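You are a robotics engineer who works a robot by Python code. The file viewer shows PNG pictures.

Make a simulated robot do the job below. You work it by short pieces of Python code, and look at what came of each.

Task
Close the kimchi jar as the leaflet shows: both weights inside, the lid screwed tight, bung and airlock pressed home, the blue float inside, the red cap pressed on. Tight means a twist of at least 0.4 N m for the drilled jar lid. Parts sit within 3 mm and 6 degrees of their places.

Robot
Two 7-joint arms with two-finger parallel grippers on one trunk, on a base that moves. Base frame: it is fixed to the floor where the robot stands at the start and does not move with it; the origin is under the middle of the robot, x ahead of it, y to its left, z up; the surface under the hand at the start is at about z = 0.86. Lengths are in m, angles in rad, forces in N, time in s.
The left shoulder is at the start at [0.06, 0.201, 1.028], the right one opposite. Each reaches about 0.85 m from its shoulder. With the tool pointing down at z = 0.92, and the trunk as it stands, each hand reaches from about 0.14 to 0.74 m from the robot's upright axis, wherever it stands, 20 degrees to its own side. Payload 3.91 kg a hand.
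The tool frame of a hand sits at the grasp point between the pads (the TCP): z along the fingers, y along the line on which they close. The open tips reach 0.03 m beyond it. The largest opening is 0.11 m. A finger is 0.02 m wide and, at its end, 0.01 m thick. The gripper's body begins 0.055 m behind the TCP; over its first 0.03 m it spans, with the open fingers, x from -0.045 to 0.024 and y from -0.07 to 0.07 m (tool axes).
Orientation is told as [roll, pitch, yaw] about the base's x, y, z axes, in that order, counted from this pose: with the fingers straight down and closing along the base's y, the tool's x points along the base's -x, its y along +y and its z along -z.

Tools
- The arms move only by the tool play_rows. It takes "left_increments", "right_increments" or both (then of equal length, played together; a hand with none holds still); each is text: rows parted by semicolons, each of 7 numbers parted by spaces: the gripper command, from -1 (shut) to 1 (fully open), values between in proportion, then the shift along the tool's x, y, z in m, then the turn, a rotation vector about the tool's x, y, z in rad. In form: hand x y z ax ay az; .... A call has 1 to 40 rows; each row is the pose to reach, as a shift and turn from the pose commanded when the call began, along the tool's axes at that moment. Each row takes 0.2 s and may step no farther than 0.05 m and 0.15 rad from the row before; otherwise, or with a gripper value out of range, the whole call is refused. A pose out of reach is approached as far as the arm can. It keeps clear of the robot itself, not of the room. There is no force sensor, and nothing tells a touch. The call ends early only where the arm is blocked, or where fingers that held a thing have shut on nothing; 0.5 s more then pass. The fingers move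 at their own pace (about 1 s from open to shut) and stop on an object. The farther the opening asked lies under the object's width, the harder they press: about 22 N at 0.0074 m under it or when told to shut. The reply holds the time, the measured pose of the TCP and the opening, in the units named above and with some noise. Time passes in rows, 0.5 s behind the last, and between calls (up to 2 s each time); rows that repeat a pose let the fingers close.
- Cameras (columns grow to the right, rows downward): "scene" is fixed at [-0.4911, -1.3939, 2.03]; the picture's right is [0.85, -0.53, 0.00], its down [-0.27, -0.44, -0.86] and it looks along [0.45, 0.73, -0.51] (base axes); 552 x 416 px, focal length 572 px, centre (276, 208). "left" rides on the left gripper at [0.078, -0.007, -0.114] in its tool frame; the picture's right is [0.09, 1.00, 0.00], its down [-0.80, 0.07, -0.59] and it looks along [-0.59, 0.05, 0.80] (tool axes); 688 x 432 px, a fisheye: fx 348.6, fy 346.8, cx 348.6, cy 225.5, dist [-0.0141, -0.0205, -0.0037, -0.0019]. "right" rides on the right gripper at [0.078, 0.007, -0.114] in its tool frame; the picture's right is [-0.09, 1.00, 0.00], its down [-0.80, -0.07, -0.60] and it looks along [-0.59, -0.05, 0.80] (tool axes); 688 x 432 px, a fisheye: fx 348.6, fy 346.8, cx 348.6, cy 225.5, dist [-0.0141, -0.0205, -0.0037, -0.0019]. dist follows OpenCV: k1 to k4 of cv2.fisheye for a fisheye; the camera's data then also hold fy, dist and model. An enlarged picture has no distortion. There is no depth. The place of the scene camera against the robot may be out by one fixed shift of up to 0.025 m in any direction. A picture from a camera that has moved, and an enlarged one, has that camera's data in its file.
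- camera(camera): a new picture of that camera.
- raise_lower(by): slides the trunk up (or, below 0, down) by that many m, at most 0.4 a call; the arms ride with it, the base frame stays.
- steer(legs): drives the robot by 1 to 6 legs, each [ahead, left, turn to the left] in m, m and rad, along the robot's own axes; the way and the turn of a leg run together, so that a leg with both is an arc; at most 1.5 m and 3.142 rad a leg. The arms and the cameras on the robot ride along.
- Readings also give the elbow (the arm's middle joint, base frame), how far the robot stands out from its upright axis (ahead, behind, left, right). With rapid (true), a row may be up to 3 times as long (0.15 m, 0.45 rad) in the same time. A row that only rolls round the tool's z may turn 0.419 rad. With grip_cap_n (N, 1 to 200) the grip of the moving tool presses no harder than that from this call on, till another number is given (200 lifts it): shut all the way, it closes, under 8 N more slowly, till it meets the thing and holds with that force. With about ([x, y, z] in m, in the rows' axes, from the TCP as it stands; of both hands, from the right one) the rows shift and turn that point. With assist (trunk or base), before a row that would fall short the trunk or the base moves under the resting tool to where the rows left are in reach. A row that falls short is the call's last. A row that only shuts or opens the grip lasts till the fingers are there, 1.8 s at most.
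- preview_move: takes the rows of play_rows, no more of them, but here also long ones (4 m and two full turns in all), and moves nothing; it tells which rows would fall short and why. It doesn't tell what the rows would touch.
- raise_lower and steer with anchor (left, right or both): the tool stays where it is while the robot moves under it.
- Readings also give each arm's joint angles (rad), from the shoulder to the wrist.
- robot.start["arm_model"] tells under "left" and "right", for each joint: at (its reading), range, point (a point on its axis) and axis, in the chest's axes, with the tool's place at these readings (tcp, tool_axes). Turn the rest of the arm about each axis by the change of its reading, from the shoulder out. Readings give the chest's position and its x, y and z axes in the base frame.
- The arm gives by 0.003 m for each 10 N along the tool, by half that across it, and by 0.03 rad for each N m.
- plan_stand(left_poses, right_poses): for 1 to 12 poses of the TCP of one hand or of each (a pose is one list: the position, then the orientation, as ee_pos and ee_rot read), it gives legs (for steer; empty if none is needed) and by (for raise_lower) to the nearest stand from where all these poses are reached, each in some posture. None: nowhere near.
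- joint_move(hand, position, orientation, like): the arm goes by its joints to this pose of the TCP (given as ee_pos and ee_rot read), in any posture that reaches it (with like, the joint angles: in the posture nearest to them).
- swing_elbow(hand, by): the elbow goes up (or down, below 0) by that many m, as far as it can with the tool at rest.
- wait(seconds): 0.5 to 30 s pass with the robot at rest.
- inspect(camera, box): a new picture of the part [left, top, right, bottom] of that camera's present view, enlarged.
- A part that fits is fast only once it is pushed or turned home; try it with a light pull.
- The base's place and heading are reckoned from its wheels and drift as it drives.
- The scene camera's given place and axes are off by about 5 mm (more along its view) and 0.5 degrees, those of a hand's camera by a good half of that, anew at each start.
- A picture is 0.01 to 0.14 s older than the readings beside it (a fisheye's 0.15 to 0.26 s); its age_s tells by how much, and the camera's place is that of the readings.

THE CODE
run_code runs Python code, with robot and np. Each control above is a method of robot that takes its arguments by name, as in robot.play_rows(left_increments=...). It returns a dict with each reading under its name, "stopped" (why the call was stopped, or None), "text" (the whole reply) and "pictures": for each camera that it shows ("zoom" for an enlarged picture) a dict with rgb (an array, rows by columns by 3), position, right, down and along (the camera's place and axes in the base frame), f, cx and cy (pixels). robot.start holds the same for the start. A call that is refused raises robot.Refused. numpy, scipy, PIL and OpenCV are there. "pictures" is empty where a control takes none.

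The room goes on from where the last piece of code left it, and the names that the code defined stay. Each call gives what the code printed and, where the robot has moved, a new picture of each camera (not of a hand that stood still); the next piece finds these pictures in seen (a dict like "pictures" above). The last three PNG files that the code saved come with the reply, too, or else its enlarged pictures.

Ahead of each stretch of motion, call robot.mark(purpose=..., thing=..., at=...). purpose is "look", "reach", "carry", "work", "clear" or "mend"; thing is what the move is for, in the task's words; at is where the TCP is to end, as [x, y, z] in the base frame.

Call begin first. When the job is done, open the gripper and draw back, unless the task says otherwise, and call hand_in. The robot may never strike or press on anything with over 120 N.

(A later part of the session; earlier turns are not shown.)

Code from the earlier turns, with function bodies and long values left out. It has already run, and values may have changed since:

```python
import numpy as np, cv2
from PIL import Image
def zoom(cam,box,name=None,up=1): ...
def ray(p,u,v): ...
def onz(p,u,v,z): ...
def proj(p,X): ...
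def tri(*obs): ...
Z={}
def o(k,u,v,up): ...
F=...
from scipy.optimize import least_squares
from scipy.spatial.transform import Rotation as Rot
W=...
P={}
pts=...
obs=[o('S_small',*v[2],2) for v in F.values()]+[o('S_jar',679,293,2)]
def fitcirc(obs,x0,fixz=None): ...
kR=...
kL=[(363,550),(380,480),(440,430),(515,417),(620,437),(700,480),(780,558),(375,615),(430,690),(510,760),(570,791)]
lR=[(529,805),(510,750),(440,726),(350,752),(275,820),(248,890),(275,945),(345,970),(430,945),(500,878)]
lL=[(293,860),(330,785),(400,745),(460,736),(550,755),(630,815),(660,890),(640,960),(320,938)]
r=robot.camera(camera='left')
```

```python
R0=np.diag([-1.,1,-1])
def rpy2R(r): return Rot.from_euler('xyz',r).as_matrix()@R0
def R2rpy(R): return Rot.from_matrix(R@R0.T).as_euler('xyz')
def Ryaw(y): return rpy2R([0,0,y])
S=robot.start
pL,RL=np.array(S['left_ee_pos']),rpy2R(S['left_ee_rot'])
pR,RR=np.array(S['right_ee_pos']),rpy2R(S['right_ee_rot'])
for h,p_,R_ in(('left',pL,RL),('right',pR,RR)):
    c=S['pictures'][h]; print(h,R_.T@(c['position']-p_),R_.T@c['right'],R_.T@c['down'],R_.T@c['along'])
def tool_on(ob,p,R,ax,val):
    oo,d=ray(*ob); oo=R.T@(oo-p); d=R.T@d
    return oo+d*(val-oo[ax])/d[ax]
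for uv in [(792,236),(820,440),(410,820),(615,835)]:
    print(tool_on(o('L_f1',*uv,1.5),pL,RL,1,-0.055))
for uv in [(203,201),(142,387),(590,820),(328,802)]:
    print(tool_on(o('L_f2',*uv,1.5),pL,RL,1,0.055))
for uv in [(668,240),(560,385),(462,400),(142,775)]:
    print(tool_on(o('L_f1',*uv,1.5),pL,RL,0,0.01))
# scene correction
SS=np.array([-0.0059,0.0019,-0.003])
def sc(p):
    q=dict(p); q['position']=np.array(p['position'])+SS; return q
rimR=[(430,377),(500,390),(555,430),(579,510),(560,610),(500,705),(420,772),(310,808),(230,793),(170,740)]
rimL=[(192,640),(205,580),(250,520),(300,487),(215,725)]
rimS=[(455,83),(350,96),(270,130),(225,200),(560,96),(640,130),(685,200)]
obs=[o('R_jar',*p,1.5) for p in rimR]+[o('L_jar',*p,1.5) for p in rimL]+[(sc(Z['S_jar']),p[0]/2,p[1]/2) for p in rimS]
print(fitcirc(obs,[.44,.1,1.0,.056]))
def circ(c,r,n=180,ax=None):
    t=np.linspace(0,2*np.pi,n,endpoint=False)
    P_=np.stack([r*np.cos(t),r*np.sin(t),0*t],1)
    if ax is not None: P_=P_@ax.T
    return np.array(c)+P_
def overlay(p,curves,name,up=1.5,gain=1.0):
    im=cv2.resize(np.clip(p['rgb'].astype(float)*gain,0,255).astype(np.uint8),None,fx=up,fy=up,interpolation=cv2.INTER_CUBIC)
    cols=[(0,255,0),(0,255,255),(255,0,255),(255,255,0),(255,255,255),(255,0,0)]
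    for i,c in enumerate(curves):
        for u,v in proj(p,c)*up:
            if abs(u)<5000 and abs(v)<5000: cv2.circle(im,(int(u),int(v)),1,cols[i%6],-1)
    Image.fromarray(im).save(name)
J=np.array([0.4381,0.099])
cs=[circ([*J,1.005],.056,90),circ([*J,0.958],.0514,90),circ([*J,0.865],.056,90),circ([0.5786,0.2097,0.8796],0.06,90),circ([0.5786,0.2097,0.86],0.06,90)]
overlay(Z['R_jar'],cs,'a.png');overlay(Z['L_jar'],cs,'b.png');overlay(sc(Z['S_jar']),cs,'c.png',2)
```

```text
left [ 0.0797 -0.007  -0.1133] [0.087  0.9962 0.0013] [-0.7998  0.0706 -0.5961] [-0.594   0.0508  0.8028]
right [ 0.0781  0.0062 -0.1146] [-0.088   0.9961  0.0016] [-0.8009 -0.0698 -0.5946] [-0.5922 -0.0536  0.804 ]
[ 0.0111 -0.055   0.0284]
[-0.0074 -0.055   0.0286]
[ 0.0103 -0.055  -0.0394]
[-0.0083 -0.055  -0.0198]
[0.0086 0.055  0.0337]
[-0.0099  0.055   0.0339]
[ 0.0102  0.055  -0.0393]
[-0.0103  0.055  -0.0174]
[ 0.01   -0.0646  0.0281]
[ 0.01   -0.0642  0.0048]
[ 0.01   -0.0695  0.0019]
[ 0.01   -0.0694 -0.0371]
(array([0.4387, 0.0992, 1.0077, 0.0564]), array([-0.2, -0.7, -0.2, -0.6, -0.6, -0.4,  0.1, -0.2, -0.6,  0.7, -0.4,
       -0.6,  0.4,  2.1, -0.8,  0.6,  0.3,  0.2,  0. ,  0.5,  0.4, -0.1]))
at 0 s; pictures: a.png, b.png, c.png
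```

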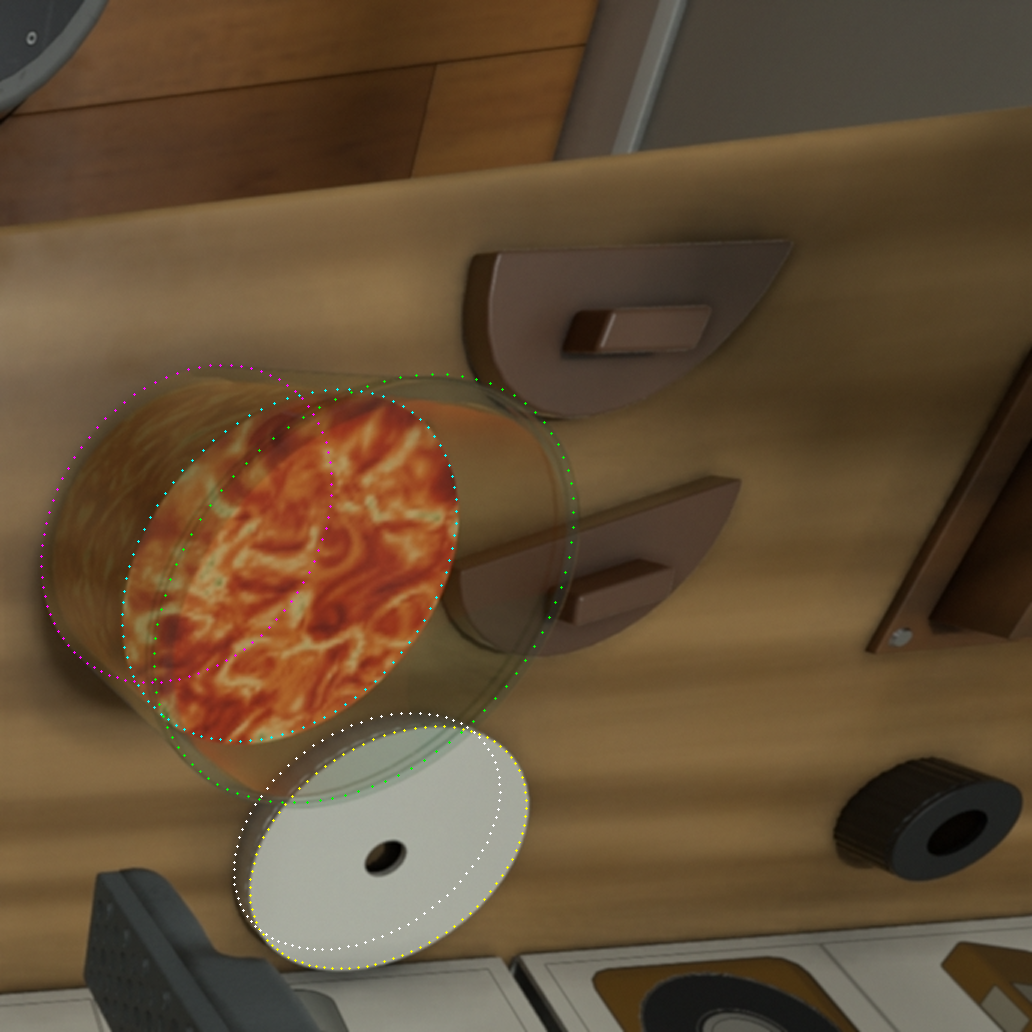

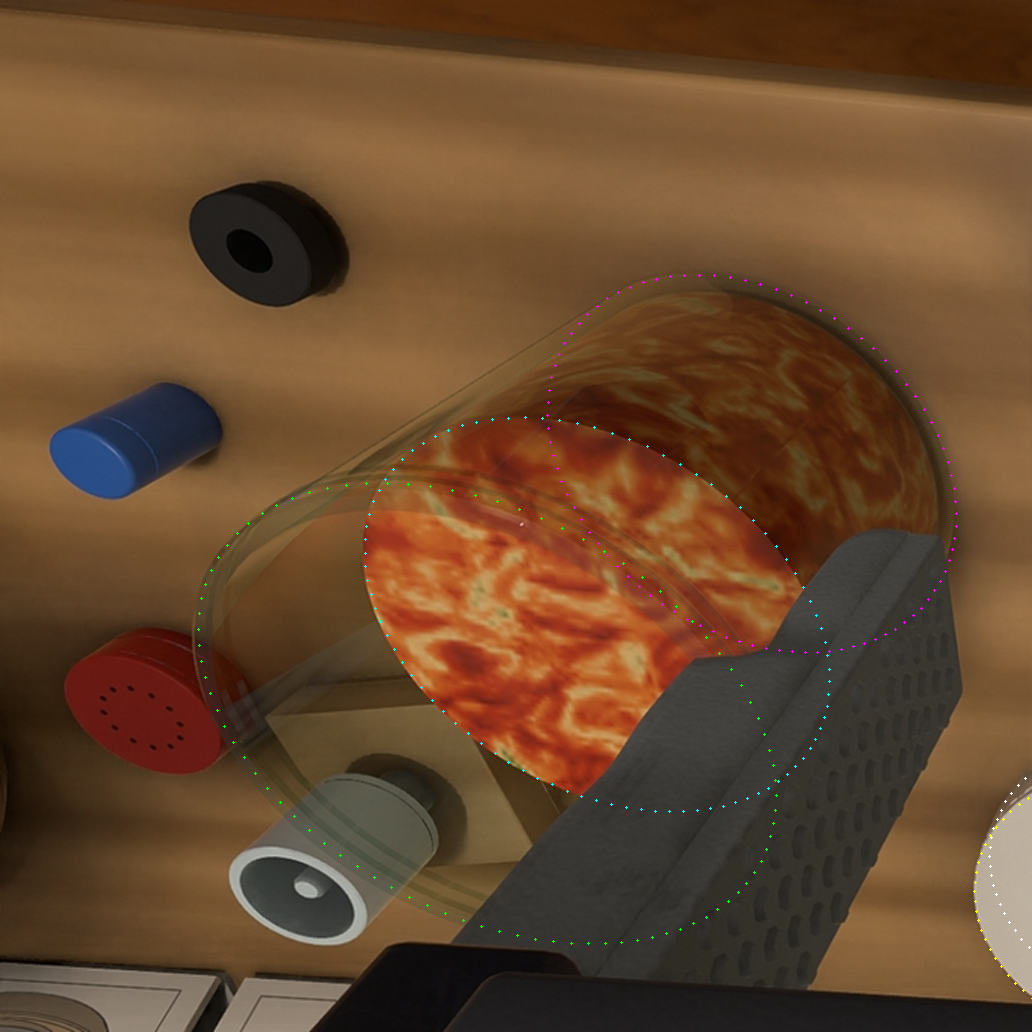

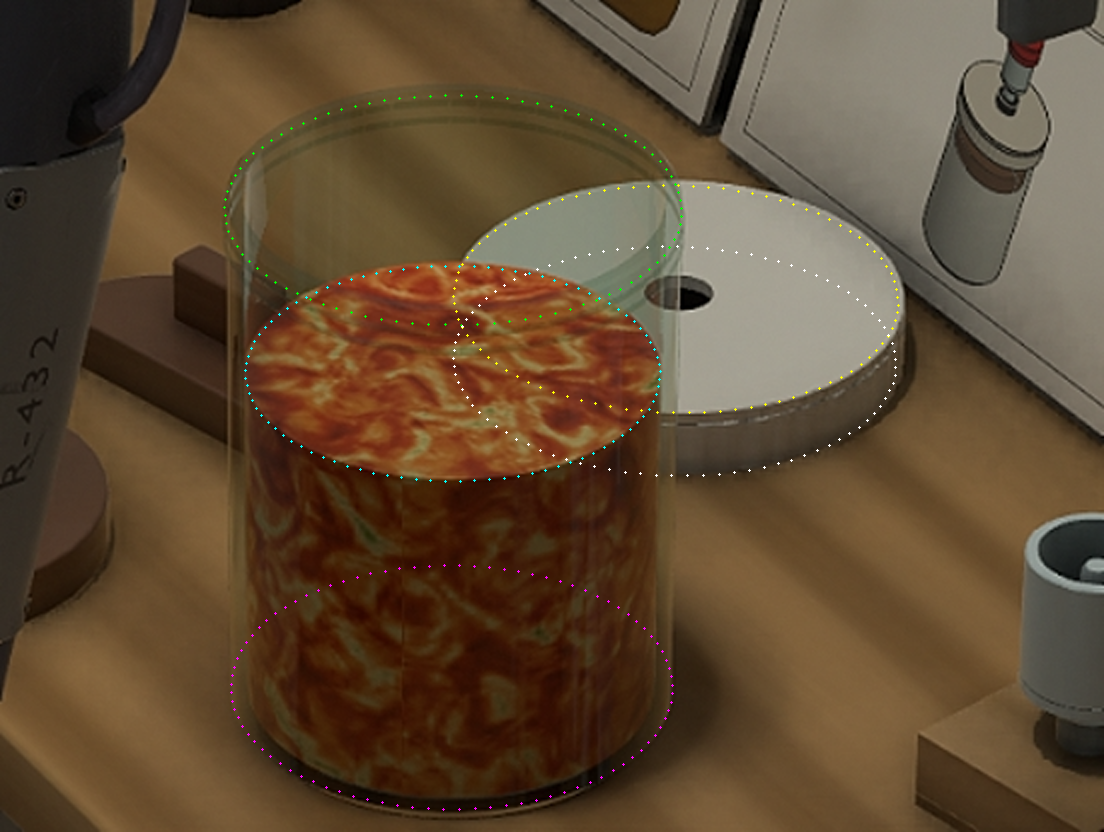

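```python
from scipy.spatial.transform import Slerp
cmd={'left':[np.array([0.3360,0.2928,1.1537]),Ryaw(0)],'right':[np.array([0.4391,-0.0751,1.1978]),Ryaw(0)]}
grip={'left':1.0,'right':1.0}
LOG=[]
def g_of(w): return float(np.clip(w/0.055-1,-1,1))
def rows_text(h,poses):
    p0,R0_=cmd[h]; out=[]
    for p,R,g in poses:
        d=R0_.T@(np.array(p)-p0); rv=Rot.from_matrix(R0_.T@R).as_rotvec()
        out.append('%.4f '%g+' '.join('%.5f'%x for x in [*d,*rv]))
    return '; '.join(out)
def ss(t): t=np.clip(t,0,1); return t*t*(3-2*t)
def bez(ctrl,t):
    c=[np.array(x,float) for x in ctrl]
    while len(c)>1: c=[a*(1-t)+b*t for a,b in zip(c[:-1],c[1:])]
    return c[0]
def path(h,ctrl,R1=None,g1=None,rot=(0,1),gr=(0,1),v=0.035,w=0.13,nmin=2,start=None,Rfun=None):
    p0,Ra=cmd[h] if start is None else start[:2]; g0=grip[h] if start is None else start[2]
    R1=Ra if R1 is None else R1; g1=g0 if g1 is None else g1
    rv=Rot.from_matrix(Ra.T@R1).as_rotvec()
    def pose(t):
        s=t if rot==(0,1) else ss((t-rot[0])/(rot[1]-rot[0]))
        R=Ra@Rot.from_rotvec(rv*s).as_matrix() if Rfun is None else Rfun(s)
        return bez([p0]+list(ctrl),t),R,g0+(g1-g0)*float(np.clip((t-gr[0])/(gr[1]-gr[0]),0,1))
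    T=np.linspace(0,1,301); Q=[pose(t) for t in T]
    c=[0]+[max(np.linalg.norm(b[0]-a[0])/v,Rot.from_matrix(a[1].T@b[1]).magnitude()/w,1e-9) for a,b in zip(Q[:-1],Q[1:])]
    c=np.cumsum(c); L=c[-1]
    n=nmin
    while True:
        sp=np.array([min(1,(i+1)/3,(n-i)/3.5) for i in range(n)])
        if sp.sum()>=L: break
        n+=1
    s=np.cumsum(sp)/sp.sum()*L
    return [pose(np.interp(x,c,T)) for x in s]
def preview(h,poses):
    r=robot.preview_move(**{h+'_increments':rows_text(h,poses)}); print(len(poses),'rows:',r['text']); return r
def play(h,poses,quiet=False,**kw):
    global last
    for i in range(0,len(poses),40):
        ch=poses[i:i+40]
        r=robot.play_rows(**{h+'_increments':rows_text(h,ch)},**kw)
        cmd[h]=[np.array(ch[-1][0],float),ch[-1][1]]; grip[h]=ch[-1][2]; last=r
        LOG.append(({k:(v[0].copy(),v[1].copy()) for k,v in cmd.items()},{k:v for k,v in r.items() if k!='pictures'},{k:{a:b for a,b in v.items() if a!='rgb'} for k,v in r['pictures'].items()}))
        if r['stopped']: print('STOPPED',r['text']); return r
    if not quiet:
        e=np.array(r[h+'_ee_pos'])-cmd[h][0]; er=Rot.from_matrix(rpy2R(r[h+'_ee_rot'])@cmd[h][1].T).as_rotvec()
        print(h,'t',r['clock'],'cmd',cmd[h][0],'err mm',np.round(e*1000,1),'rot err',np.round(er,3),'w',r[h+'_gripper_width'],'q',r[h+'_joint angles'])
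    return r
AM=S['arm_model']
def fk(h,q):
    m=AM[h]; R=np.eye(3); t=np.zeros(3); pts=[]
    for i in range(7):
        a=np.array(m['axis'][i]);a=a/np.linalg.norm(a);p=np.array(m['point'][i]); pts.append(R@p+t)
        Ri=Rot.from_rotvec(a*(q[i]-m['at'][i])).as_matrix()
        t=t+R@(p-Ri@p); R=R@Ri
    off=np.array([0.001,0.001,1.028])
    return R@np.array(m['tcp'])+t+off,R@np.array(m['tool_axes']).T,np.array(pts)+off
def Rside(a,t=0):
    z=np.array([np.cos(a)*np.cos(t),np.sin(a)*np.cos(t),-np.sin(t)]); x=np.array([np.cos(a)*np.sin(t),np.sin(a)*np.sin(t),np.cos(t)])
    return np.stack([x,np.cross(z,x),z],1)
print('mill handle top',tri((S['pictures']['right'],152,70),(sc(S['pictures']['scene']),331,272)))
print('oil bottle', onz(S['pictures']['left'],462,185,0.9))
J=np.array([0.4384,0.0991])
for adeg in (60,70,80):
    a=np.radians(adeg); Rh=Rside(a); d=Rh[:,2]
    hold=np.array([*J,0.957])-d*0.048; pre=hold-d*0.05
    ps=path('right',[pre-d*0.06+[0,0,0.15],pre-d*0.05+[0,0,0.0],pre],Rh,rot=(0,0.85),w=0.14)
    r=preview('right',ps); print(r.keys())
```

```text
mill handle top (array([ 0.3852, -0.2892,  0.959 ]), [0.0021, 0.0021])
oil bottle [0.4526 0.4453 0.9   ]
21 rows: every row is in reach
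dict_keys(['stopped', 'text', 'every row is in reach', 'pictures'])
20 rows: every row is in reach
dict_keys(['stopped', 'text', 'every row is in reach', 'pictures'])
20 rows: every row is in reach
dict_keys(['stopped', 'text', 'every row is in reach', 'pictures'])
at 0 s; pictures: scene
```

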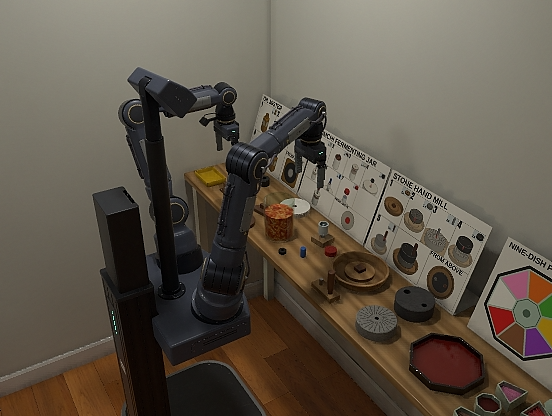

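```python
def grip_pts(w):
    Pp=[]
    for s in(-1,1):
        for x in(-.01,.01):
            for zz in np.linspace(-.055,.03,9):
                for t in (0,0.01 if zz>0.004 else 0.015): Pp.append([x,s*(w/2+t),zz])
    for x in(-.045,-.02,0,.024):
        for y in np.linspace(-.07,.07,8):
            for zz in(-.055,-.08,-.1): Pp.append([x,y,zz])
    for dx in(-.025,.03):
        for dy in(-.027,.027):
            for dz in(-.035,.02): Pp.append([.078+dx,dy,-.114+dz])
    for zz in(-.12,-.16,-.205,-.24):
        for t in np.linspace(0,6.28,9): Pp.append([.042*np.cos(t),.042*np.sin(t),zz])
    return np.array(Pp)
OBS={'jar':(.4384,.0991,.056,1.009),'bung':(.383,-.0127,.015,.876),'float':(.437,-.0617,.01,.894),'cap':(.528,-.0985,.021,.879),'air':(.547,-.024,.018,.936),'handle':(.385,-.289,.015,.96),'lid':(.5786,.2097,.06,.88),'oil':(.445,.46,.045,1.03)}
def clearance(poses,skip=()):
    out={}
    for p,R,g in poses:
        X=grip_pts((g+1)*.055)@R.T+p
        for k,(x,y,r_,zt) in OBS.items():
            if k in skip: continue
            dr=np.hypot(X[:,0]-x,X[:,1]-y)-r_; dz=X[:,2]-zt
            dd=np.where((dr<0)&(dz<0),np.maximum(dr,dz),np.hypot(np.maximum(dr,0),np.maximum(dz,0))).min()
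            out[k]=min(out.get(k,9),round(float(dd),4))
        out['table']=min(out.get('table',9),round(float(X[:,2].min()-.86),4))
        out['leaf']=min(out.get('leaf',9),round(float((0.65+0.25*(X[:,2]-.86)-X[:,0]).min()),4))
    return out
a=np.radians(62); Rh=Rside(a); dh=Rh[:,2]
hold=np.array([*J,0.957])-dh*0.048; pre=hold-dh*0.035
ps=path('right',[pre-dh*0.04+[0,0,0.12],pre-dh*0.05,pre],Rh,rot=(0,0.8),w=0.14)
print(clearance(ps)); r=preview('right',ps)
if 'every row' in r['text']:
    robot.mark(purpose='reach',thing='kimchi jar',at=hold.tolist())
    r=play('right',ps); print(r['text'])
    print(LOG[-1][2])
```

```text
{'jar': 0.0204, 'bung': 0.036, 'float': 0.018, 'cap': 0.0875, 'air': 0.0708, 'handle': 0.0622, 'lid': 0.1703, 'oil': 0.3425, 'table': 0.052, 'leaf': 0.2008}
21 rows: every row is in reach
right t 4.8 cmd [0.3994 0.0258 0.957 ] err mm [-1.6 -0.4  1.6] rot err [ 0.004  0.    -0.003] w 0.1099 q [-0.316, 0.845, -0.257, 2.339, 2.208, 1.433, -0.073]
clock: 4.8
left_ee_pos: [0.3367, 0.293, 1.1543]
left_ee_rot: [-0.002, 0.002, 0.0]
left_gripper_width: 0.1098
left_joint angles: [-0.01, -0.108, 0.08, 1.655, -0.34, 1.625, 0.077]
left_elbow: [0.0191, 0.3165, 1.3449]
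right_ee_pos: [0.3978, 0.0254, 0.9586]
right_ee_rot: [-2.561, 1.567, 1.66]
right_gripper_width: 0.1099
right_joint angles: [-0.316, 0.845, -0.257, 2.339, 2.208, 1.433, -0.073]
right_elbow: [0.3018, -0.2068, 1.2628]
right joints allow a turn about the tool's z of: [4.538, -3.491]
trunk travel left (down, up): [-0.472, 0.118]
robot x, y, heading: [-0.0033, -0.0016, -0.0]
stands out: [0.471, 0.287, 0.38, 0.29]
chest position: [0.0011, 0.0011, 1.028]
chest axes: [[1.0, 0.0, -0.0013], [0.0, 1.0, -0.0005], [0.0013, 0.0005, 1.0]]
{}
at 5 s; pictures: scene, right
```

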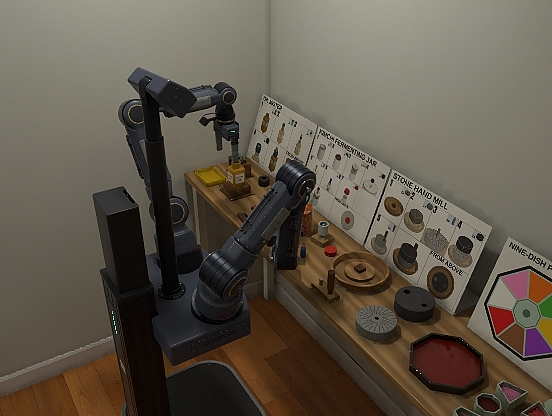

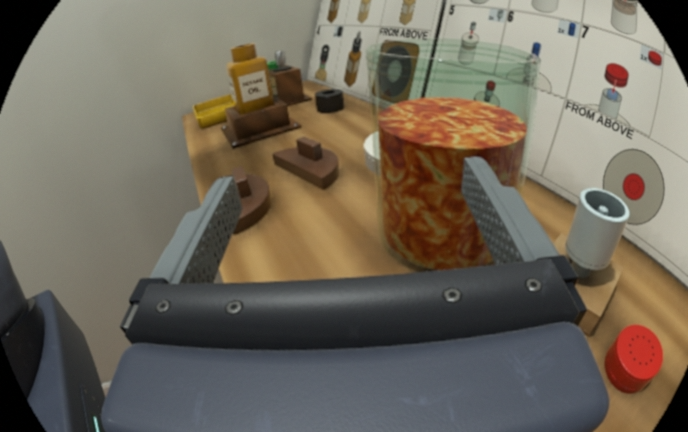

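```python
print({a:b for a,b in seen['right'].items() if a!='rgb'})
Z['R2_jar']=zoom('right',[345,25,565,275],'a.png',1.5)
r=robot.camera(camera='left'); Image.fromarray(r['pictures']['left']['rgb']).resize((1032,648)).save('b.png'); print({a:b for a,b in r['pictures']['left'].items() if a!='rgb'})
Z['S2']=zoom('scene',[235,175,355,275],'c.png',2)
```

```text
{'position': array([ 0.351, -0.078,  1.035]), 'right': array([ 0.8781, -0.4702, -0.0886]), 'down': array([-0.343 , -0.4894, -0.8018]), 'along': array([ 0.3336,  0.7345, -0.591 ]), 'f': 348.6, 'cx': 348.6, 'cy': 225.5, 'fy': 346.8, 'dist': array([-0.0141, -0.0205, -0.0037, -0.0019]), 'model': 'fisheye', 'age_s': 0.237}
{'position': array([0.2573, 0.2861, 1.2679]), 'right': array([-0.087 ,  0.9962, -0.0014]), 'down': array([0.8015, 0.0708, 0.5938]), 'along': array([ 0.5917,  0.0504, -0.8046]), 'f': 348.6, 'cx': 348.6, 'cy': 225.5, 'fy': 346.8, 'dist': array([-0.0141, -0.0205, -0.0037, -0.0019]), 'model': 'fisheye', 'age_s': 0.201}
at 5 s; pictures: a.png, b.png, c.png
```

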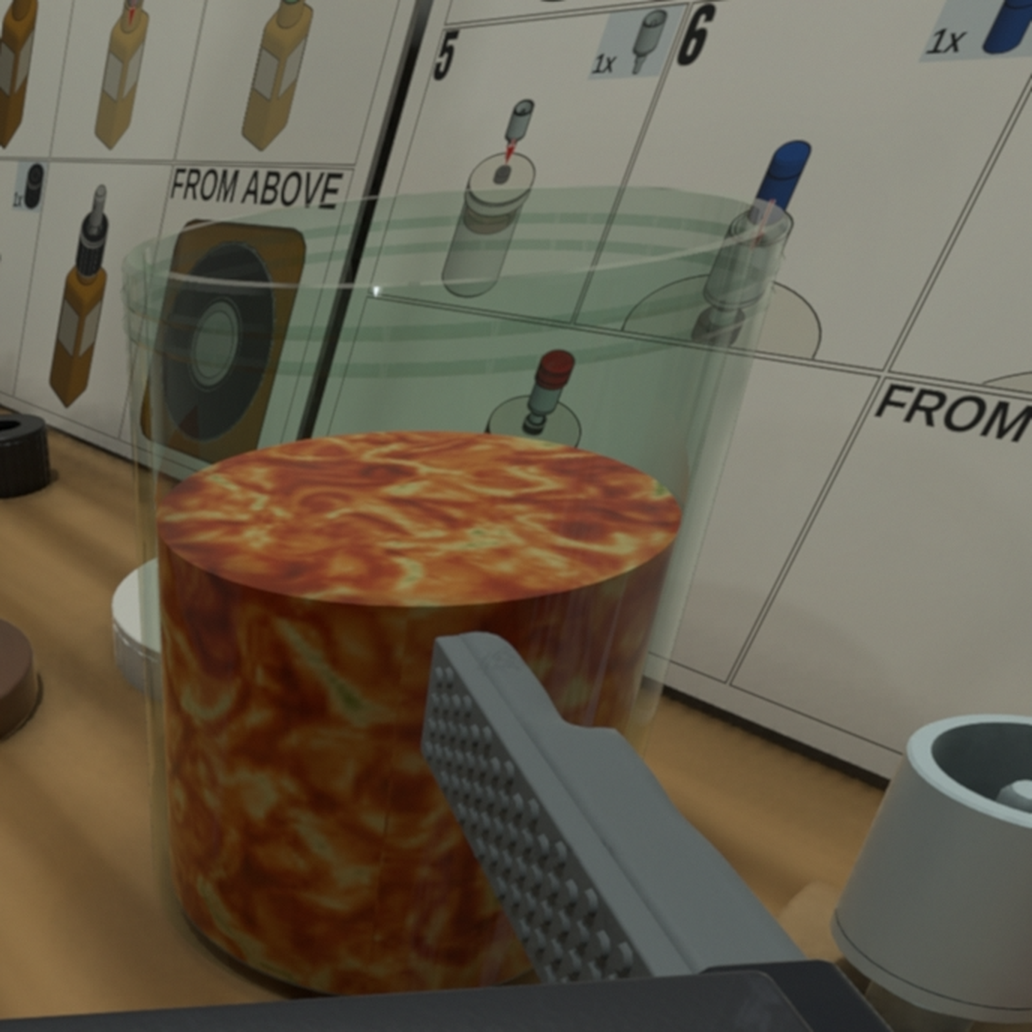

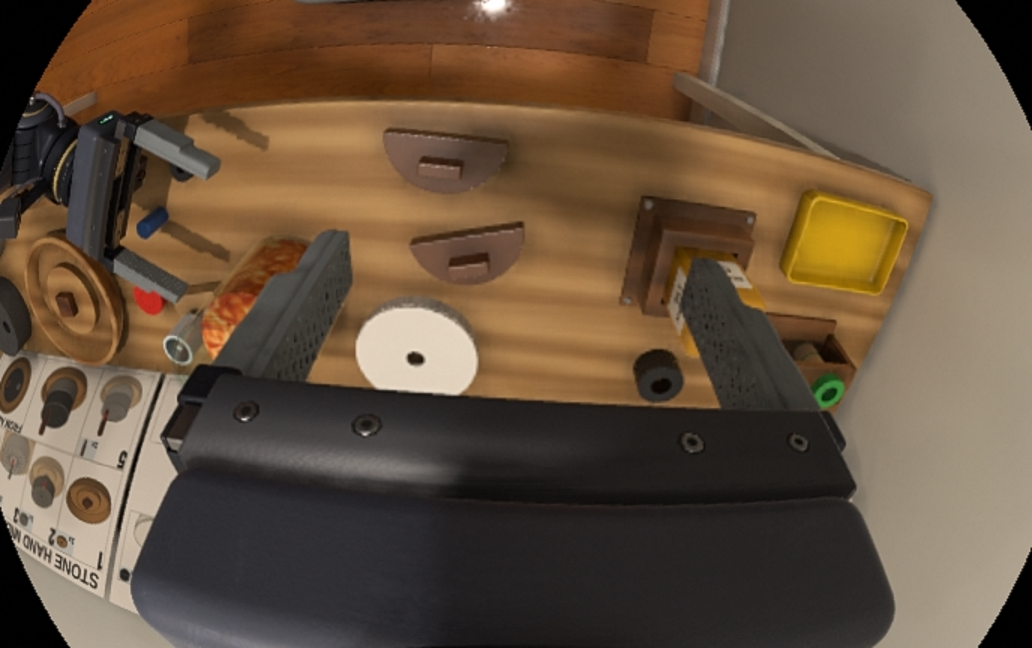

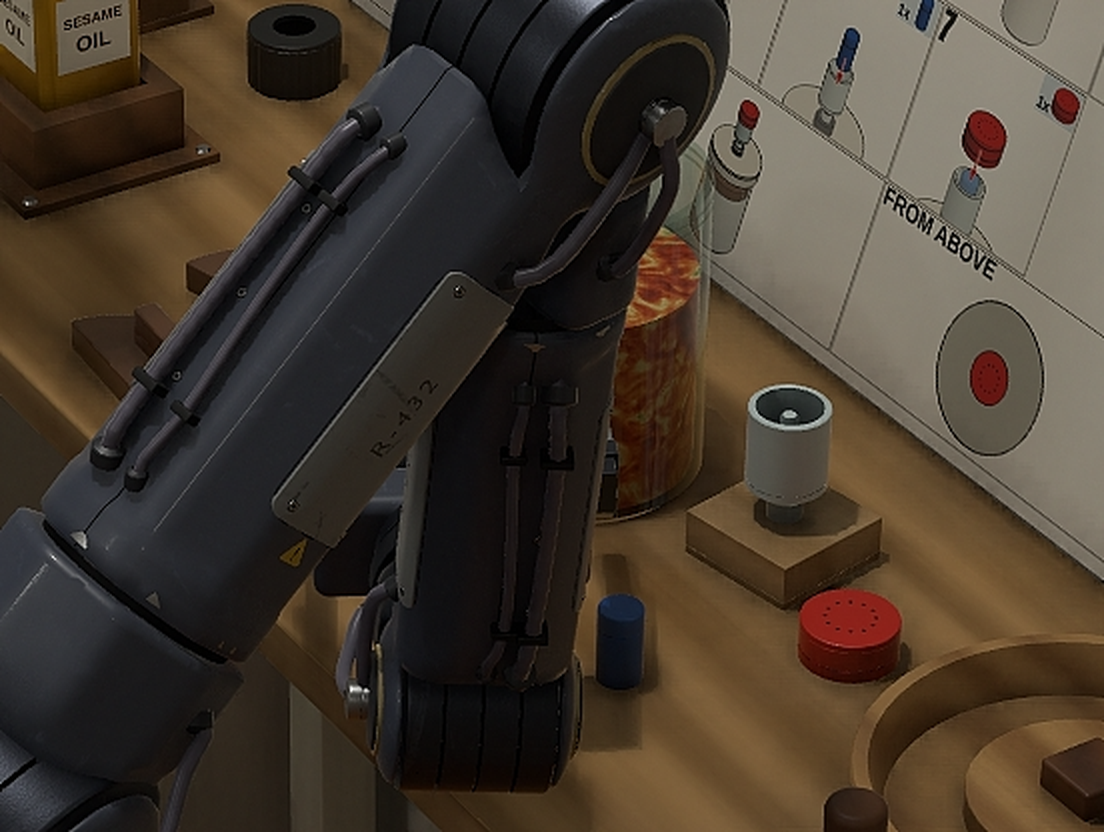

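```python
from scipy.ndimage import map_coordinates, gaussian_filter, gaussian_filter1d
def edges(p,curve,half=6,thr=4,keep=None,closed=True,feat=None,sign=0):
    """subpixel edge points near a projected 3D curve"""
    im=p['rgb'].astype(float)
    if feat is not None: im=feat(im)[...,None]
    im=gaussian_filter(im,(0.8,0.8,0)); uv=proj(p,curve)
    t=(np.roll(uv,-1,0)-np.roll(uv,1,0)) if closed else np.gradient(uv,axis=0)
    t/=np.linalg.norm(t,axis=1)[:,None]; n=np.stack([t[:,1],-t[:,0]],1)
    if closed and np.mean(np.sum(n*(uv-uv.mean(0)),1))<0: n=-n
    s=np.arange(-half,half+.01,.25); H,Wd=im.shape[:2]; out=[]
    for i in range(len(uv)):
        if keep is not None and not keep(curve[i],uv[i]): continue
        q=uv[i]+s[:,None]*n[i]
        if q.min()<2 or q[:,0].max()>Wd-2 or q[:,1].max()>H-2: continue
        pr=np.mean([np.stack([map_coordinates(im[...,c],[q[:,1]+k*t[i,1]-.5,q[:,0]+k*t[i,0]-.5],order=1) for c in range(im.shape[2])],1) for k in(-1.5,0,1.5)],0)
        gd=gaussian_filter1d(pr,2,axis=0,order=1)*4
        g=np.linalg.norm(gd,axis=1) if sign==0 else sign*gd.sum(1)
        j=g.argmax()
        if g[j]>thr and 1<j<len(s)-2: out.append(q[j])
    return np.array(out).reshape(-1,2)
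def rays(p,uv):
    uv=np.atleast_2d(uv)
    d=np.array(p['along'])+((uv[:,0]-p['cx'])/p['f'])[:,None]*p['right']+((uv[:,1]-p['cy'])/p['f'])[:,None]*p['down']
    return np.array(p['position']),d
def onzs(p,uv,z):
    oo,d=rays(p,uv); return oo+d*((z-oo[2])/d[:,2])[:,None]
def cres(p,uv,c,r_):
    """pixel residual of points against a level circle"""
    f=lambda q: np.linalg.norm(onzs(p,q,c[2])[:,:2]-np.array(c[:2]),axis=1)-r_
    f0=f(uv); gx=(f(uv+[.1,0])-f0)*10; gy=(f(uv+[0,.1])-f0)*10
    return f0/np.hypot(gx,gy)
def fitc(obs,x0,free=(0,1,2,3)):
    x0=np.array(x0,float); free=list(free)
    def full(y): x=x0.copy(); x[free]=y; return x
    def res(y): x=full(y); return np.concatenate([cres(p,np.array(uv,float),x[:3],x[3]) for p,uv in obs])
    r=least_squares(res,x0[free],loss='soft_l1',x_scale=.001); r=least_squares(res,r.x,loss='cauchy',f_scale=.7,x_scale=.001)
    return full(r.x),round(float(np.median(abs(r.fun))),2),len(r.fun)
k2=np.array([(157,517),(200,468),(300,438),(400,430),(500,435),(600,455),(660,483),(682,516),(640,563),(550,593),(430,605),(300,597),(200,564)])/1.5
x,_,_=fitc([(Z['R2_jar'],k2)],[.51,.1,.958,.051],(0,1,3)); print(x)
e=edges(Z['R2_jar'],circ(x[:3],x[3]),half=5)
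print(fitc([(Z['R2_jar'],e)],x,(0,1,3)))
red=lambda im: (im[...,0]-im[...,2]*0.0)
eR=edges(Z['R_jar'],circ([.4381,.099,.9582],.0512),half=5,feat=red,sign=-1); eL=edges(Z['L_jar'],circ([.4381,.099,.9582],.0512),half=5,feat=red,sign=-1)
print('old',fitc([(Z['R_jar'],eR),(Z['L_jar'],eL)],[.4381,.099,.9582,.0512]))
rim=np.array([(122,268),(150,240),(250,211),(400,192),(550,185),(680,190),(760,202),(791,220)])/1.5
print(fitc([(Z['R2_jar'],rim)],[x[0],x[1],1.008,.055],(2,3)))
for uv in [(135,450),(150,760),(735,440),(660,700)]:
    oo,d=ray(*o('R2_jar',*uv,1.5)); n=np.array([-d[1],d[0]]);n/=np.linalg.norm(n); print((x[:2]-oo[:2])@n)
cs=[circ([x[0],x[1],1.009],.0545,120),circ(x[:3],x[3],120),circ([x[0],x[1],0.865],.0545,120),circ([0.5786,0.2097,0.8796],0.06,90),circ([0.5469,-0.0241,0.935],0.0175,60)]
overlay(Z['R2_jar'],cs,'a.png')
```

```text
[0.5104 0.0848 0.958  0.0508]
(array([0.5097, 0.0845, 0.958 , 0.051 ]), 0.42, 178)
old (array([0.4386, 0.0993, 0.9586, 0.0517]), 0.54, 258)
(array([0.5104, 0.0848, 1.0068, 0.055 ]), 1.72, 8)
-0.05466433802033637
-0.05458424163775034
0.055675837968986015
0.055173437446815285
at 5 s; pictures: a.png
```

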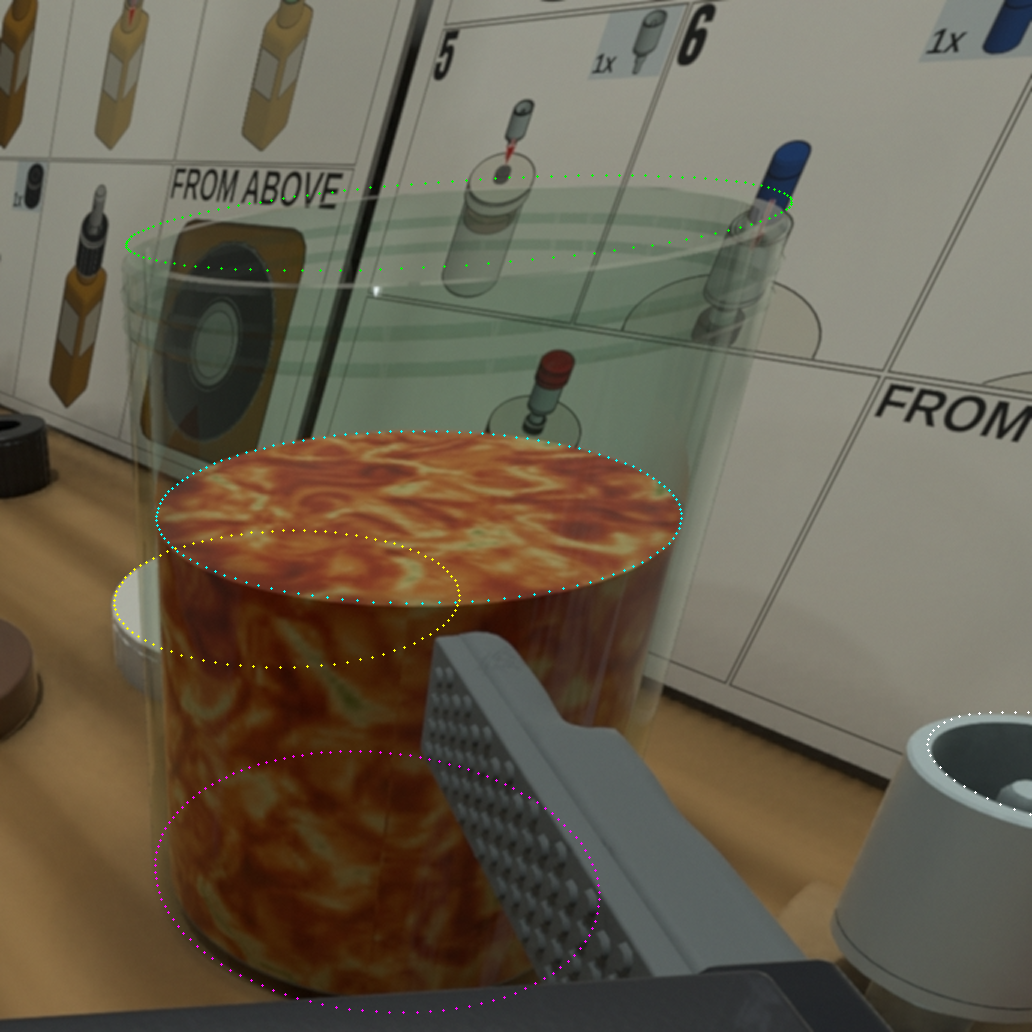

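```python
Z['R2_air']=zoom('right',[545,175,680,400],'a.png',1.5)
Z['R2_w']=zoom('right',[200,110,360,250],'b.png',1.5)
Z['R2_leaf']=zoom('right',[430,0,680,130],'c.png',1.5)
```

```text
at 5 s; pictures: a.png, b.png, c.png
```

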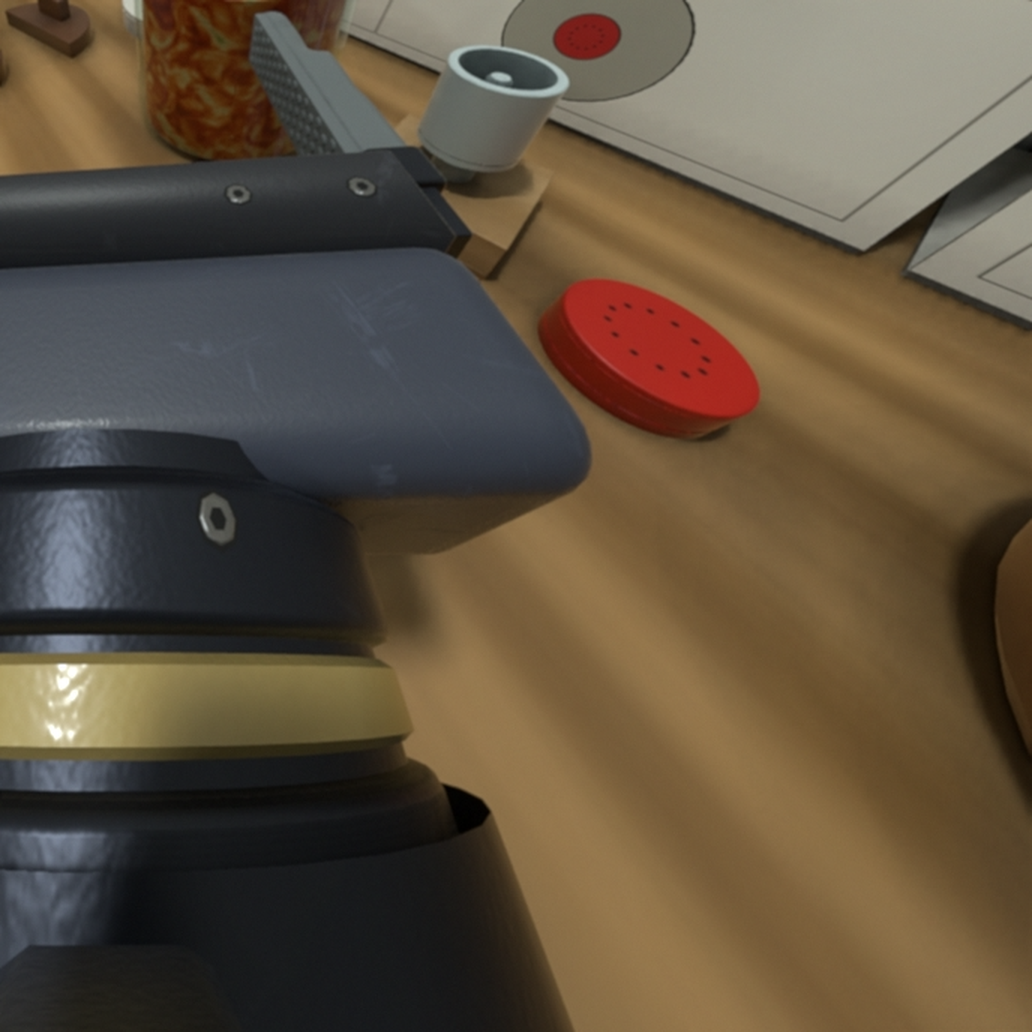

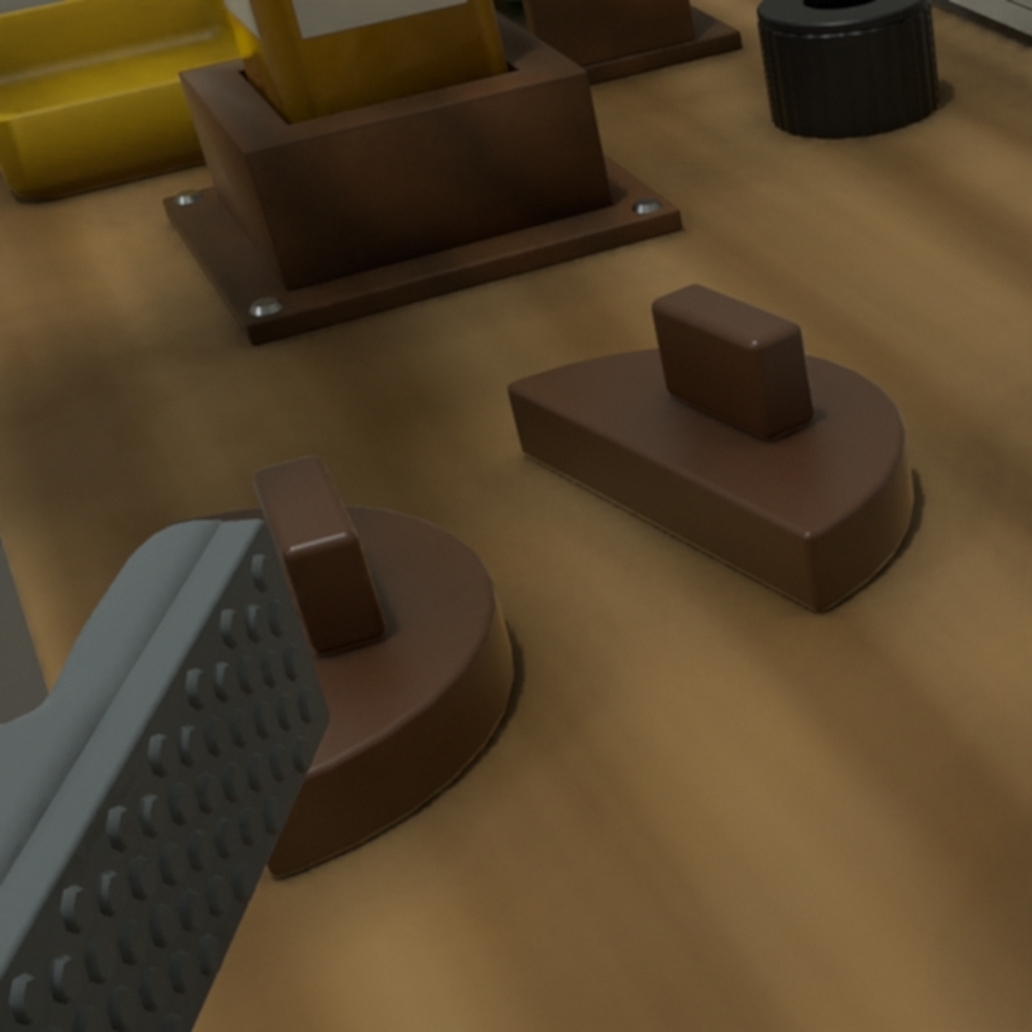

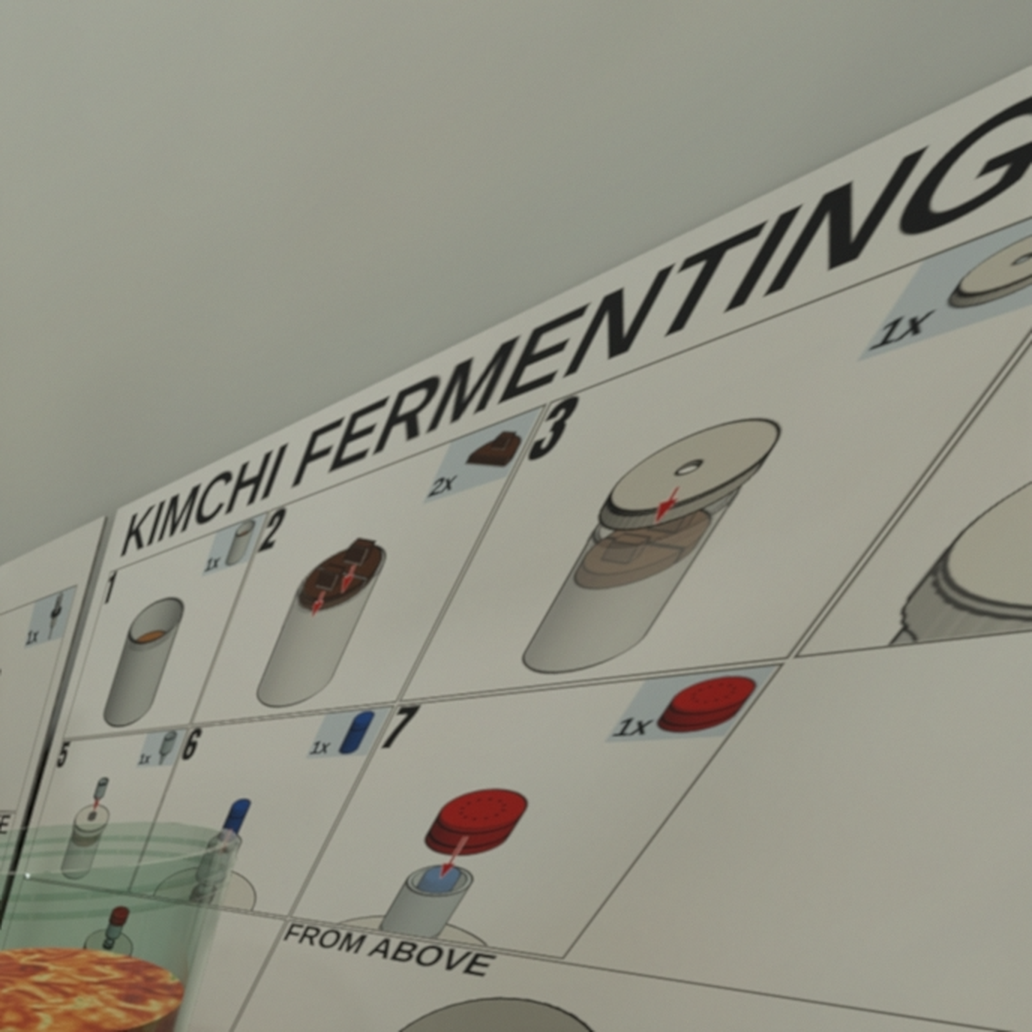

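```python
def mount(h):
    s=-1 if h=='left' else 1; Rz=Rot.from_euler('z',s*np.radians(5)).as_matrix(); t=np.radians(36.5)
    C=Rz@np.array([[0,1,0],[-np.cos(t),0,-np.sin(t)],[-np.sin(t),0,np.cos(t)]]).T
    return Rz@np.array([0.0785,0,-0.114]),C
def camRT(p):
    C=np.stack([p['right'],p['down'],p['along']],1); U,_,V=np.linalg.svd(C); return np.array(p['position'],float),U@V
def toolpose(p,h):
    t,C=camRT(p); tm,Cm=mount(h); R=C@Cm.T; return t-R@tm,R
def corr(p,x):
    t,C=camRT(p); q=dict(p); q['position']=t+C@x[:3]; C=C@Rot.from_rotvec(x[3:6]).as_matrix()
    q['right'],q['down'],q['along']=C.T; return q
HAND={'L':'left','R':'right'}
OB=[]  # (zoom key, landmark, u, v)
def add(k,up,**kw):
    for n,(u,v) in kw.items(): OB.append((k,n,u/up,v/up))
for n,v in F.items():
    add('R_small',1.5,**{n:v[0]}); add('L_small',1.5,**{n:v[1]}); add('S_small',2,**{n:v[2]})
for n,v in W.items():
    n=n.replace(' ',''); add('R_jar',1.5,**{n:v[0]}); add('L_w',1.5,**{n:v[1]})
add('R_jar',1.5,lidhole=(385,858),scr1=(901,637)); add('L_w',1.5,lidhole=(476,890)); add('S_jar',2,lidhole=(679,293))
add('R2_air',1.5,cap=(655,338),airpin=(500,77))
add('R2_w',1.5,w2A=(808,534),w2B=(509,387),k2a=(754,345),k2b=(654,304),k2c=(696,285),k2d=(799,328),k1a=(289,551),k1d=(354,533),k1b=(256,473),k1c=(317,457),scr1=(647,205),scr2=(265,306),scr3=(188,198))
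add('L_f2',1.5,scr3=(471,28))
TIP=[('L_f1',1,-1,.1098,792/1.5,236/1.5),('L_f1',-1,-1,.1098,820/1.5,440/1.5),('L_f2',1,1,.1098,203/1.5,201/1.5),('L_f2',-1,1,.1098,142/1.5,387/1.5),
('R2_w',1,-1,.1099,264/1.5,520/1.5),('R2_w',-1,-1,.1099,329/1.5,717/1.5),('R2_jar',1,1,.1099,437/1.5,638/1.5),('R2_jar',-1,1,.1099,421/1.5,745/1.5)]
CAL={c:np.zeros(6) for c in 'LRS'}; VN={}; LM={}
def view(k): return k.split('_')[0] if k[0]!='S' else 'S'
def C_(k,vn=True): return corr(Z[k],CAL[k[0]]+(VN.get(view(k),np.zeros(6)) if vn else 0))
def bundle(verbose=True):
    names=sorted({n for k,n,_,_ in OB if len({view(k2) for k2,n2,_,_ in OB if n2==n})>1})
    views=sorted({view(k) for k,_,_,_ in OB}-{'S'})
    X0=[tri(*[(Z[k],u,v) for k,n2,u,v in OB if n2==n])[0] for n in names]
    keys=sorted({k for k,_,_,_ in OB}); by={k:[(names.index(n),u,v) for k2,n,u,v in OB if k2==k and n in names] for k in keys}
    def unpack(x):
        return {c:x[6*i:6*i+6] for i,c in enumerate('LRS')},x[18:21],{v:x[21+6*i:27+6*i] for i,v in enumerate(views)},x[21+6*len(views):].reshape(-1,3)
    def res(x,show=False):
        cal,tp,vn,X=unpack(x); out=[]
        for k in keys:
            if not by[k]: continue
            p=corr(Z[k],cal[k[0]]+vn.get(view(k),0)); A=np.array(by[k]); Xi=X[A[:,0].astype(int)]
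            dep=(Xi-p['position'])@p['along']; e=(proj(p,Xi)-A[:,1:])
            sg=np.hypot(0.8,0.0002*p['f']/dep)
            out.append((e/sg[:,None]).ravel())
            if show: print(k,{names[int(i)]:round(float(np.linalg.norm(ee)*d/p['f']*1000),1) for i,ee,d in zip(A[:,0],e,dep)})
        for k,sx,sy,w,u,v in TIP:
            t,R=toolpose(Z[k],HAND[k[0]]); p=corr(Z[k],cal[k[0]])
            e=proj(p,t+R@np.array([sx*tp[0],sy*(w/2+tp[1]),tp[2]]))[0]-[u,v]; out.append(e/np.hypot(.8,.0002*p['f']/.16))
            if show: print('tip',k,np.round(e*.16/p['f']*1000,1))
        out.append((tp-[.0095,0,.0305])/[.001,.0004,.001])
        for c in 'LR': out.append(cal[c]/([.002]*3+[.004]*3))
        out.append(cal['S']/([.015]*3+[.008]*3))
        for v in views: out.append(vn[v]/([.0004]*3+[.001]*3))
        return np.concatenate(out)
    x0=np.concatenate([np.zeros(18),[.0095,0,.03],np.zeros(6*len(views)),np.ravel(X0)])
    r=least_squares(res,x0,loss='soft_l1',x_scale=.001,f_scale=2)
    cal,tp,vn,X=unpack(r.x); CAL.update(cal); VN.update(vn); LM.update(dict(zip(names,X)))
    sd=np.sqrt(np.diag(np.linalg.inv(r.jac.T@r.jac)))
    if verbose: res(r.x,True)
    for i,c in enumerate('LRS'): print(c,np.round(cal[c]*1000,1),'sd',np.round(sd[6*i:6*i+6]*1000,1))
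    print('tip',tp)
    for v in views: print(v,np.round(vn[v]*1000,1))
bundle()
for n in LM: print(n,LM[n])
p=C_('R2_jar'); e=edges(p,circ([.51,.085,.958],.051),half=8); print(fitc([(p,k2)],x)); print(fitc([(p,k2)],[.51,.085,.958,.051],(0,1,2)))
print('old',fitc([(C_('R_jar'),eR),(C_('L_jar'),eL)],[.4381,.099,.9582,.0512]))
```

```text
L_f2 {'scr3': 0.1}
L_small {'bung': 0.1, 'float': 0.2, 'cap': 0.1, 'airtop': 0.1, 'airpin': 0.2}
L_w {'w1A': 0.0, 'w1B': 0.1, 'k1a': 0.2, 'k1b': 0.1, 'k1c': 0.4, 'k1d': 0.0, 'w2A': 0.1, 'w2B': 0.1, 'k2a': 0.1, 'k2b': 0.3, 'k2c': 0.1, 'k2d': 0.3, 'lidhole': 0.0}
R2_air {'cap': 0.2, 'airpin': 0.3}
R2_w {'w2A': 0.1, 'w2B': 0.1, 'k2a': 0.1, 'k2b': 0.1, 'k2c': 0.1, 'k2d': 0.3, 'k1a': 0.2, 'k1d': 0.2, 'k1b': 0.2, 'k1c': 0.1, 'scr1': 0.1, 'scr3': 0.1}
R_jar {'w1A': 0.1, 'w1B': 0.1, 'k1a': 1.3, 'k1b': 0.5, 'k1c': 1.0, 'k1d': 0.4, 'w2A': 0.4, 'w2B': 0.2, 'k2a': 0.3, 'k2b': 0.2, 'k2c': 0.4, 'k2d': 0.6, 'lidhole': 0.1, 'scr1': 0.2}
R_small {'bung': 0.1, 'float': 0.2, 'cap': 0.2, 'airtop': 0.1, 'airpin': 0.2}
S_jar {'lidhole': 0.1}
S_small {'bung': 0.0, 'float': 0.1, 'cap': 0.1, 'airtop': 0.1, 'airpin': 0.1}
tip L_f1 [0.  0.1]
tip L_f1 [-0.1 -0.1]
tip L_f2 [ 0.  -0.2]
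tip L_f2 [-0.   0.2]
tip R2_w [0.  0.1]
tip R2_w [ 0.  -0.2]
tip R2_jar [-0.3 -0.1]
tip R2_jar [0.  0.2]
L [ 0.1  0.3 -2.8 -1.6  3.1  2.9] sd [0.4 0.7 0.9 2.4 2.1 1.5]
R [-0.1 -2.2 -2.1 -2.3 -1.5  4.4] sd [0.3 0.6 0.8 2.  1.3 1.5]
S [-7.7  2.1  2.7 -0.6  0.2 -2.9] sd [6.8 6.9 7.1 3.3 3.2 3.8]
tip [0.0093 0.0004 0.0291]
L [ 0.2  0.1  0.  -0.2  0.4  0.2]
R [ 0.3 -0.1  0.3 -0.1  0.4  0.3]
R2 [ 0.1  0.1 -0.7 -0.1 -0.1 -0.1]
airpin [ 0.5465 -0.0233  0.9315]
airtop [ 0.5462 -0.0236  0.9351]
bung [ 0.382  -0.0114  0.8758]
cap [ 0.5274 -0.0977  0.8778]
float [ 0.4356 -0.0606  0.8939]
k1a [0.3769 0.2199 0.8954]
k1b [0.3787 0.253  0.8947]
k1c [0.3892 0.2521 0.8949]
k1d [0.3874 0.219  0.8954]
k2a [0.4668 0.2447 0.895 ]
k2b [0.4598 0.2765 0.8946]
k2c [0.4694 0.2788 0.8951]
k2d [0.4768 0.2468 0.895 ]
lidhole [0.579  0.211  0.8798]
scr1 [0.5027 0.4066 0.8673]
scr3 [0.406  0.5034 0.8672]
w1A [0.3579 0.1882 0.8743]
w1B [0.3635 0.2861 0.8757]
w2A [0.4581 0.2089 0.8754]
w2B [0.4352 0.3041 0.875 ]
(array([ 2.744 ,  2.3678, -0.1349,  0.7637]), 0.5, 13)
(array([0.5105, 0.0843, 0.96  , 0.051 ]), 0.5, 13)
old (array([0.4375, 0.1   , 0.9594, 0.0516]), 0.33, 258)
at 5 s; pictures: none, as the robot has not moved
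```

```python
x,_,_=fitc([(C_('R2_jar'),k2)],[.51,.085,.9596,.051],(0,1,3)); print(x)
J=x[:2].copy(); OBS['jar']=(*J,.055,1.008)
def status(h):
    p=robot.camera(camera=h)['pictures'][h]; t,R=toolpose(p,h)
    print(h,'tool by camera',t,'minus cmd mm',np.round((t-cmd[h][0])*1000,1),'rot',np.round(Rot.from_matrix(R@cmd[h][1].T).as_rotvec(),4)); return t,R
status('right');status('left')
a=np.radians(45); Rh=Rside(a); dh=Rh[:,2]
hold=np.array([*J,0.957])-dh*0.047
ps=path('right',[hold-dh*0.065,hold-dh*0.04,hold],Rh,rot=(0,0.6),v=0.02,w=0.1)
c=clearance(ps); print(c); r=preview('right',ps)
if 'every row' in r['text'] and c['jar']>0.002:
    robot.mark(purpose='reach',thing='kimchi jar',at=hold.tolist())
    r=play('right',ps); t,R=status('right')
    Z['R3_jar']=zoom('right',[200,10,500,290],'a.png',1.5)
```

```text
[0.5113 0.0851 0.9596 0.0512]
right tool by camera [0.3988 0.0259 0.957 ] minus cmd mm [-0.7  0.1  0. ] rot [ 0.0023  0.0004 -0.0031]
left tool by camera [0.3354 0.2927 1.1538] minus cmd mm [-0.6 -0.1  0.1] rot [-0.0016  0.0011 -0.0002]
{'jar': 0.0026, 'bung': 0.036, 'float': 0.018, 'cap': 0.0605, 'air': 0.0182, 'handle': 0.084, 'lid': 0.1149, 'oil': 0.296, 'table': 0.052, 'leaf': 0.1265}
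8 rows: every row is in reach
right t 7.4 cmd [0.4781 0.0519 0.957 ] err mm [-1.4 -1.8  0. ] rot err [ 0.002  0.005 -0.001] w 0.1099 q [-0.41, 0.911, -0.152, 2.189, 2.676, 1.335, -0.117]
right tool by camera [0.4772 0.05   0.9581] minus cmd mm [-0.8 -1.9  1.1] rot [0.0041 0.0037 0.0005]
at 7 s; pictures: scene, right, a.png
```

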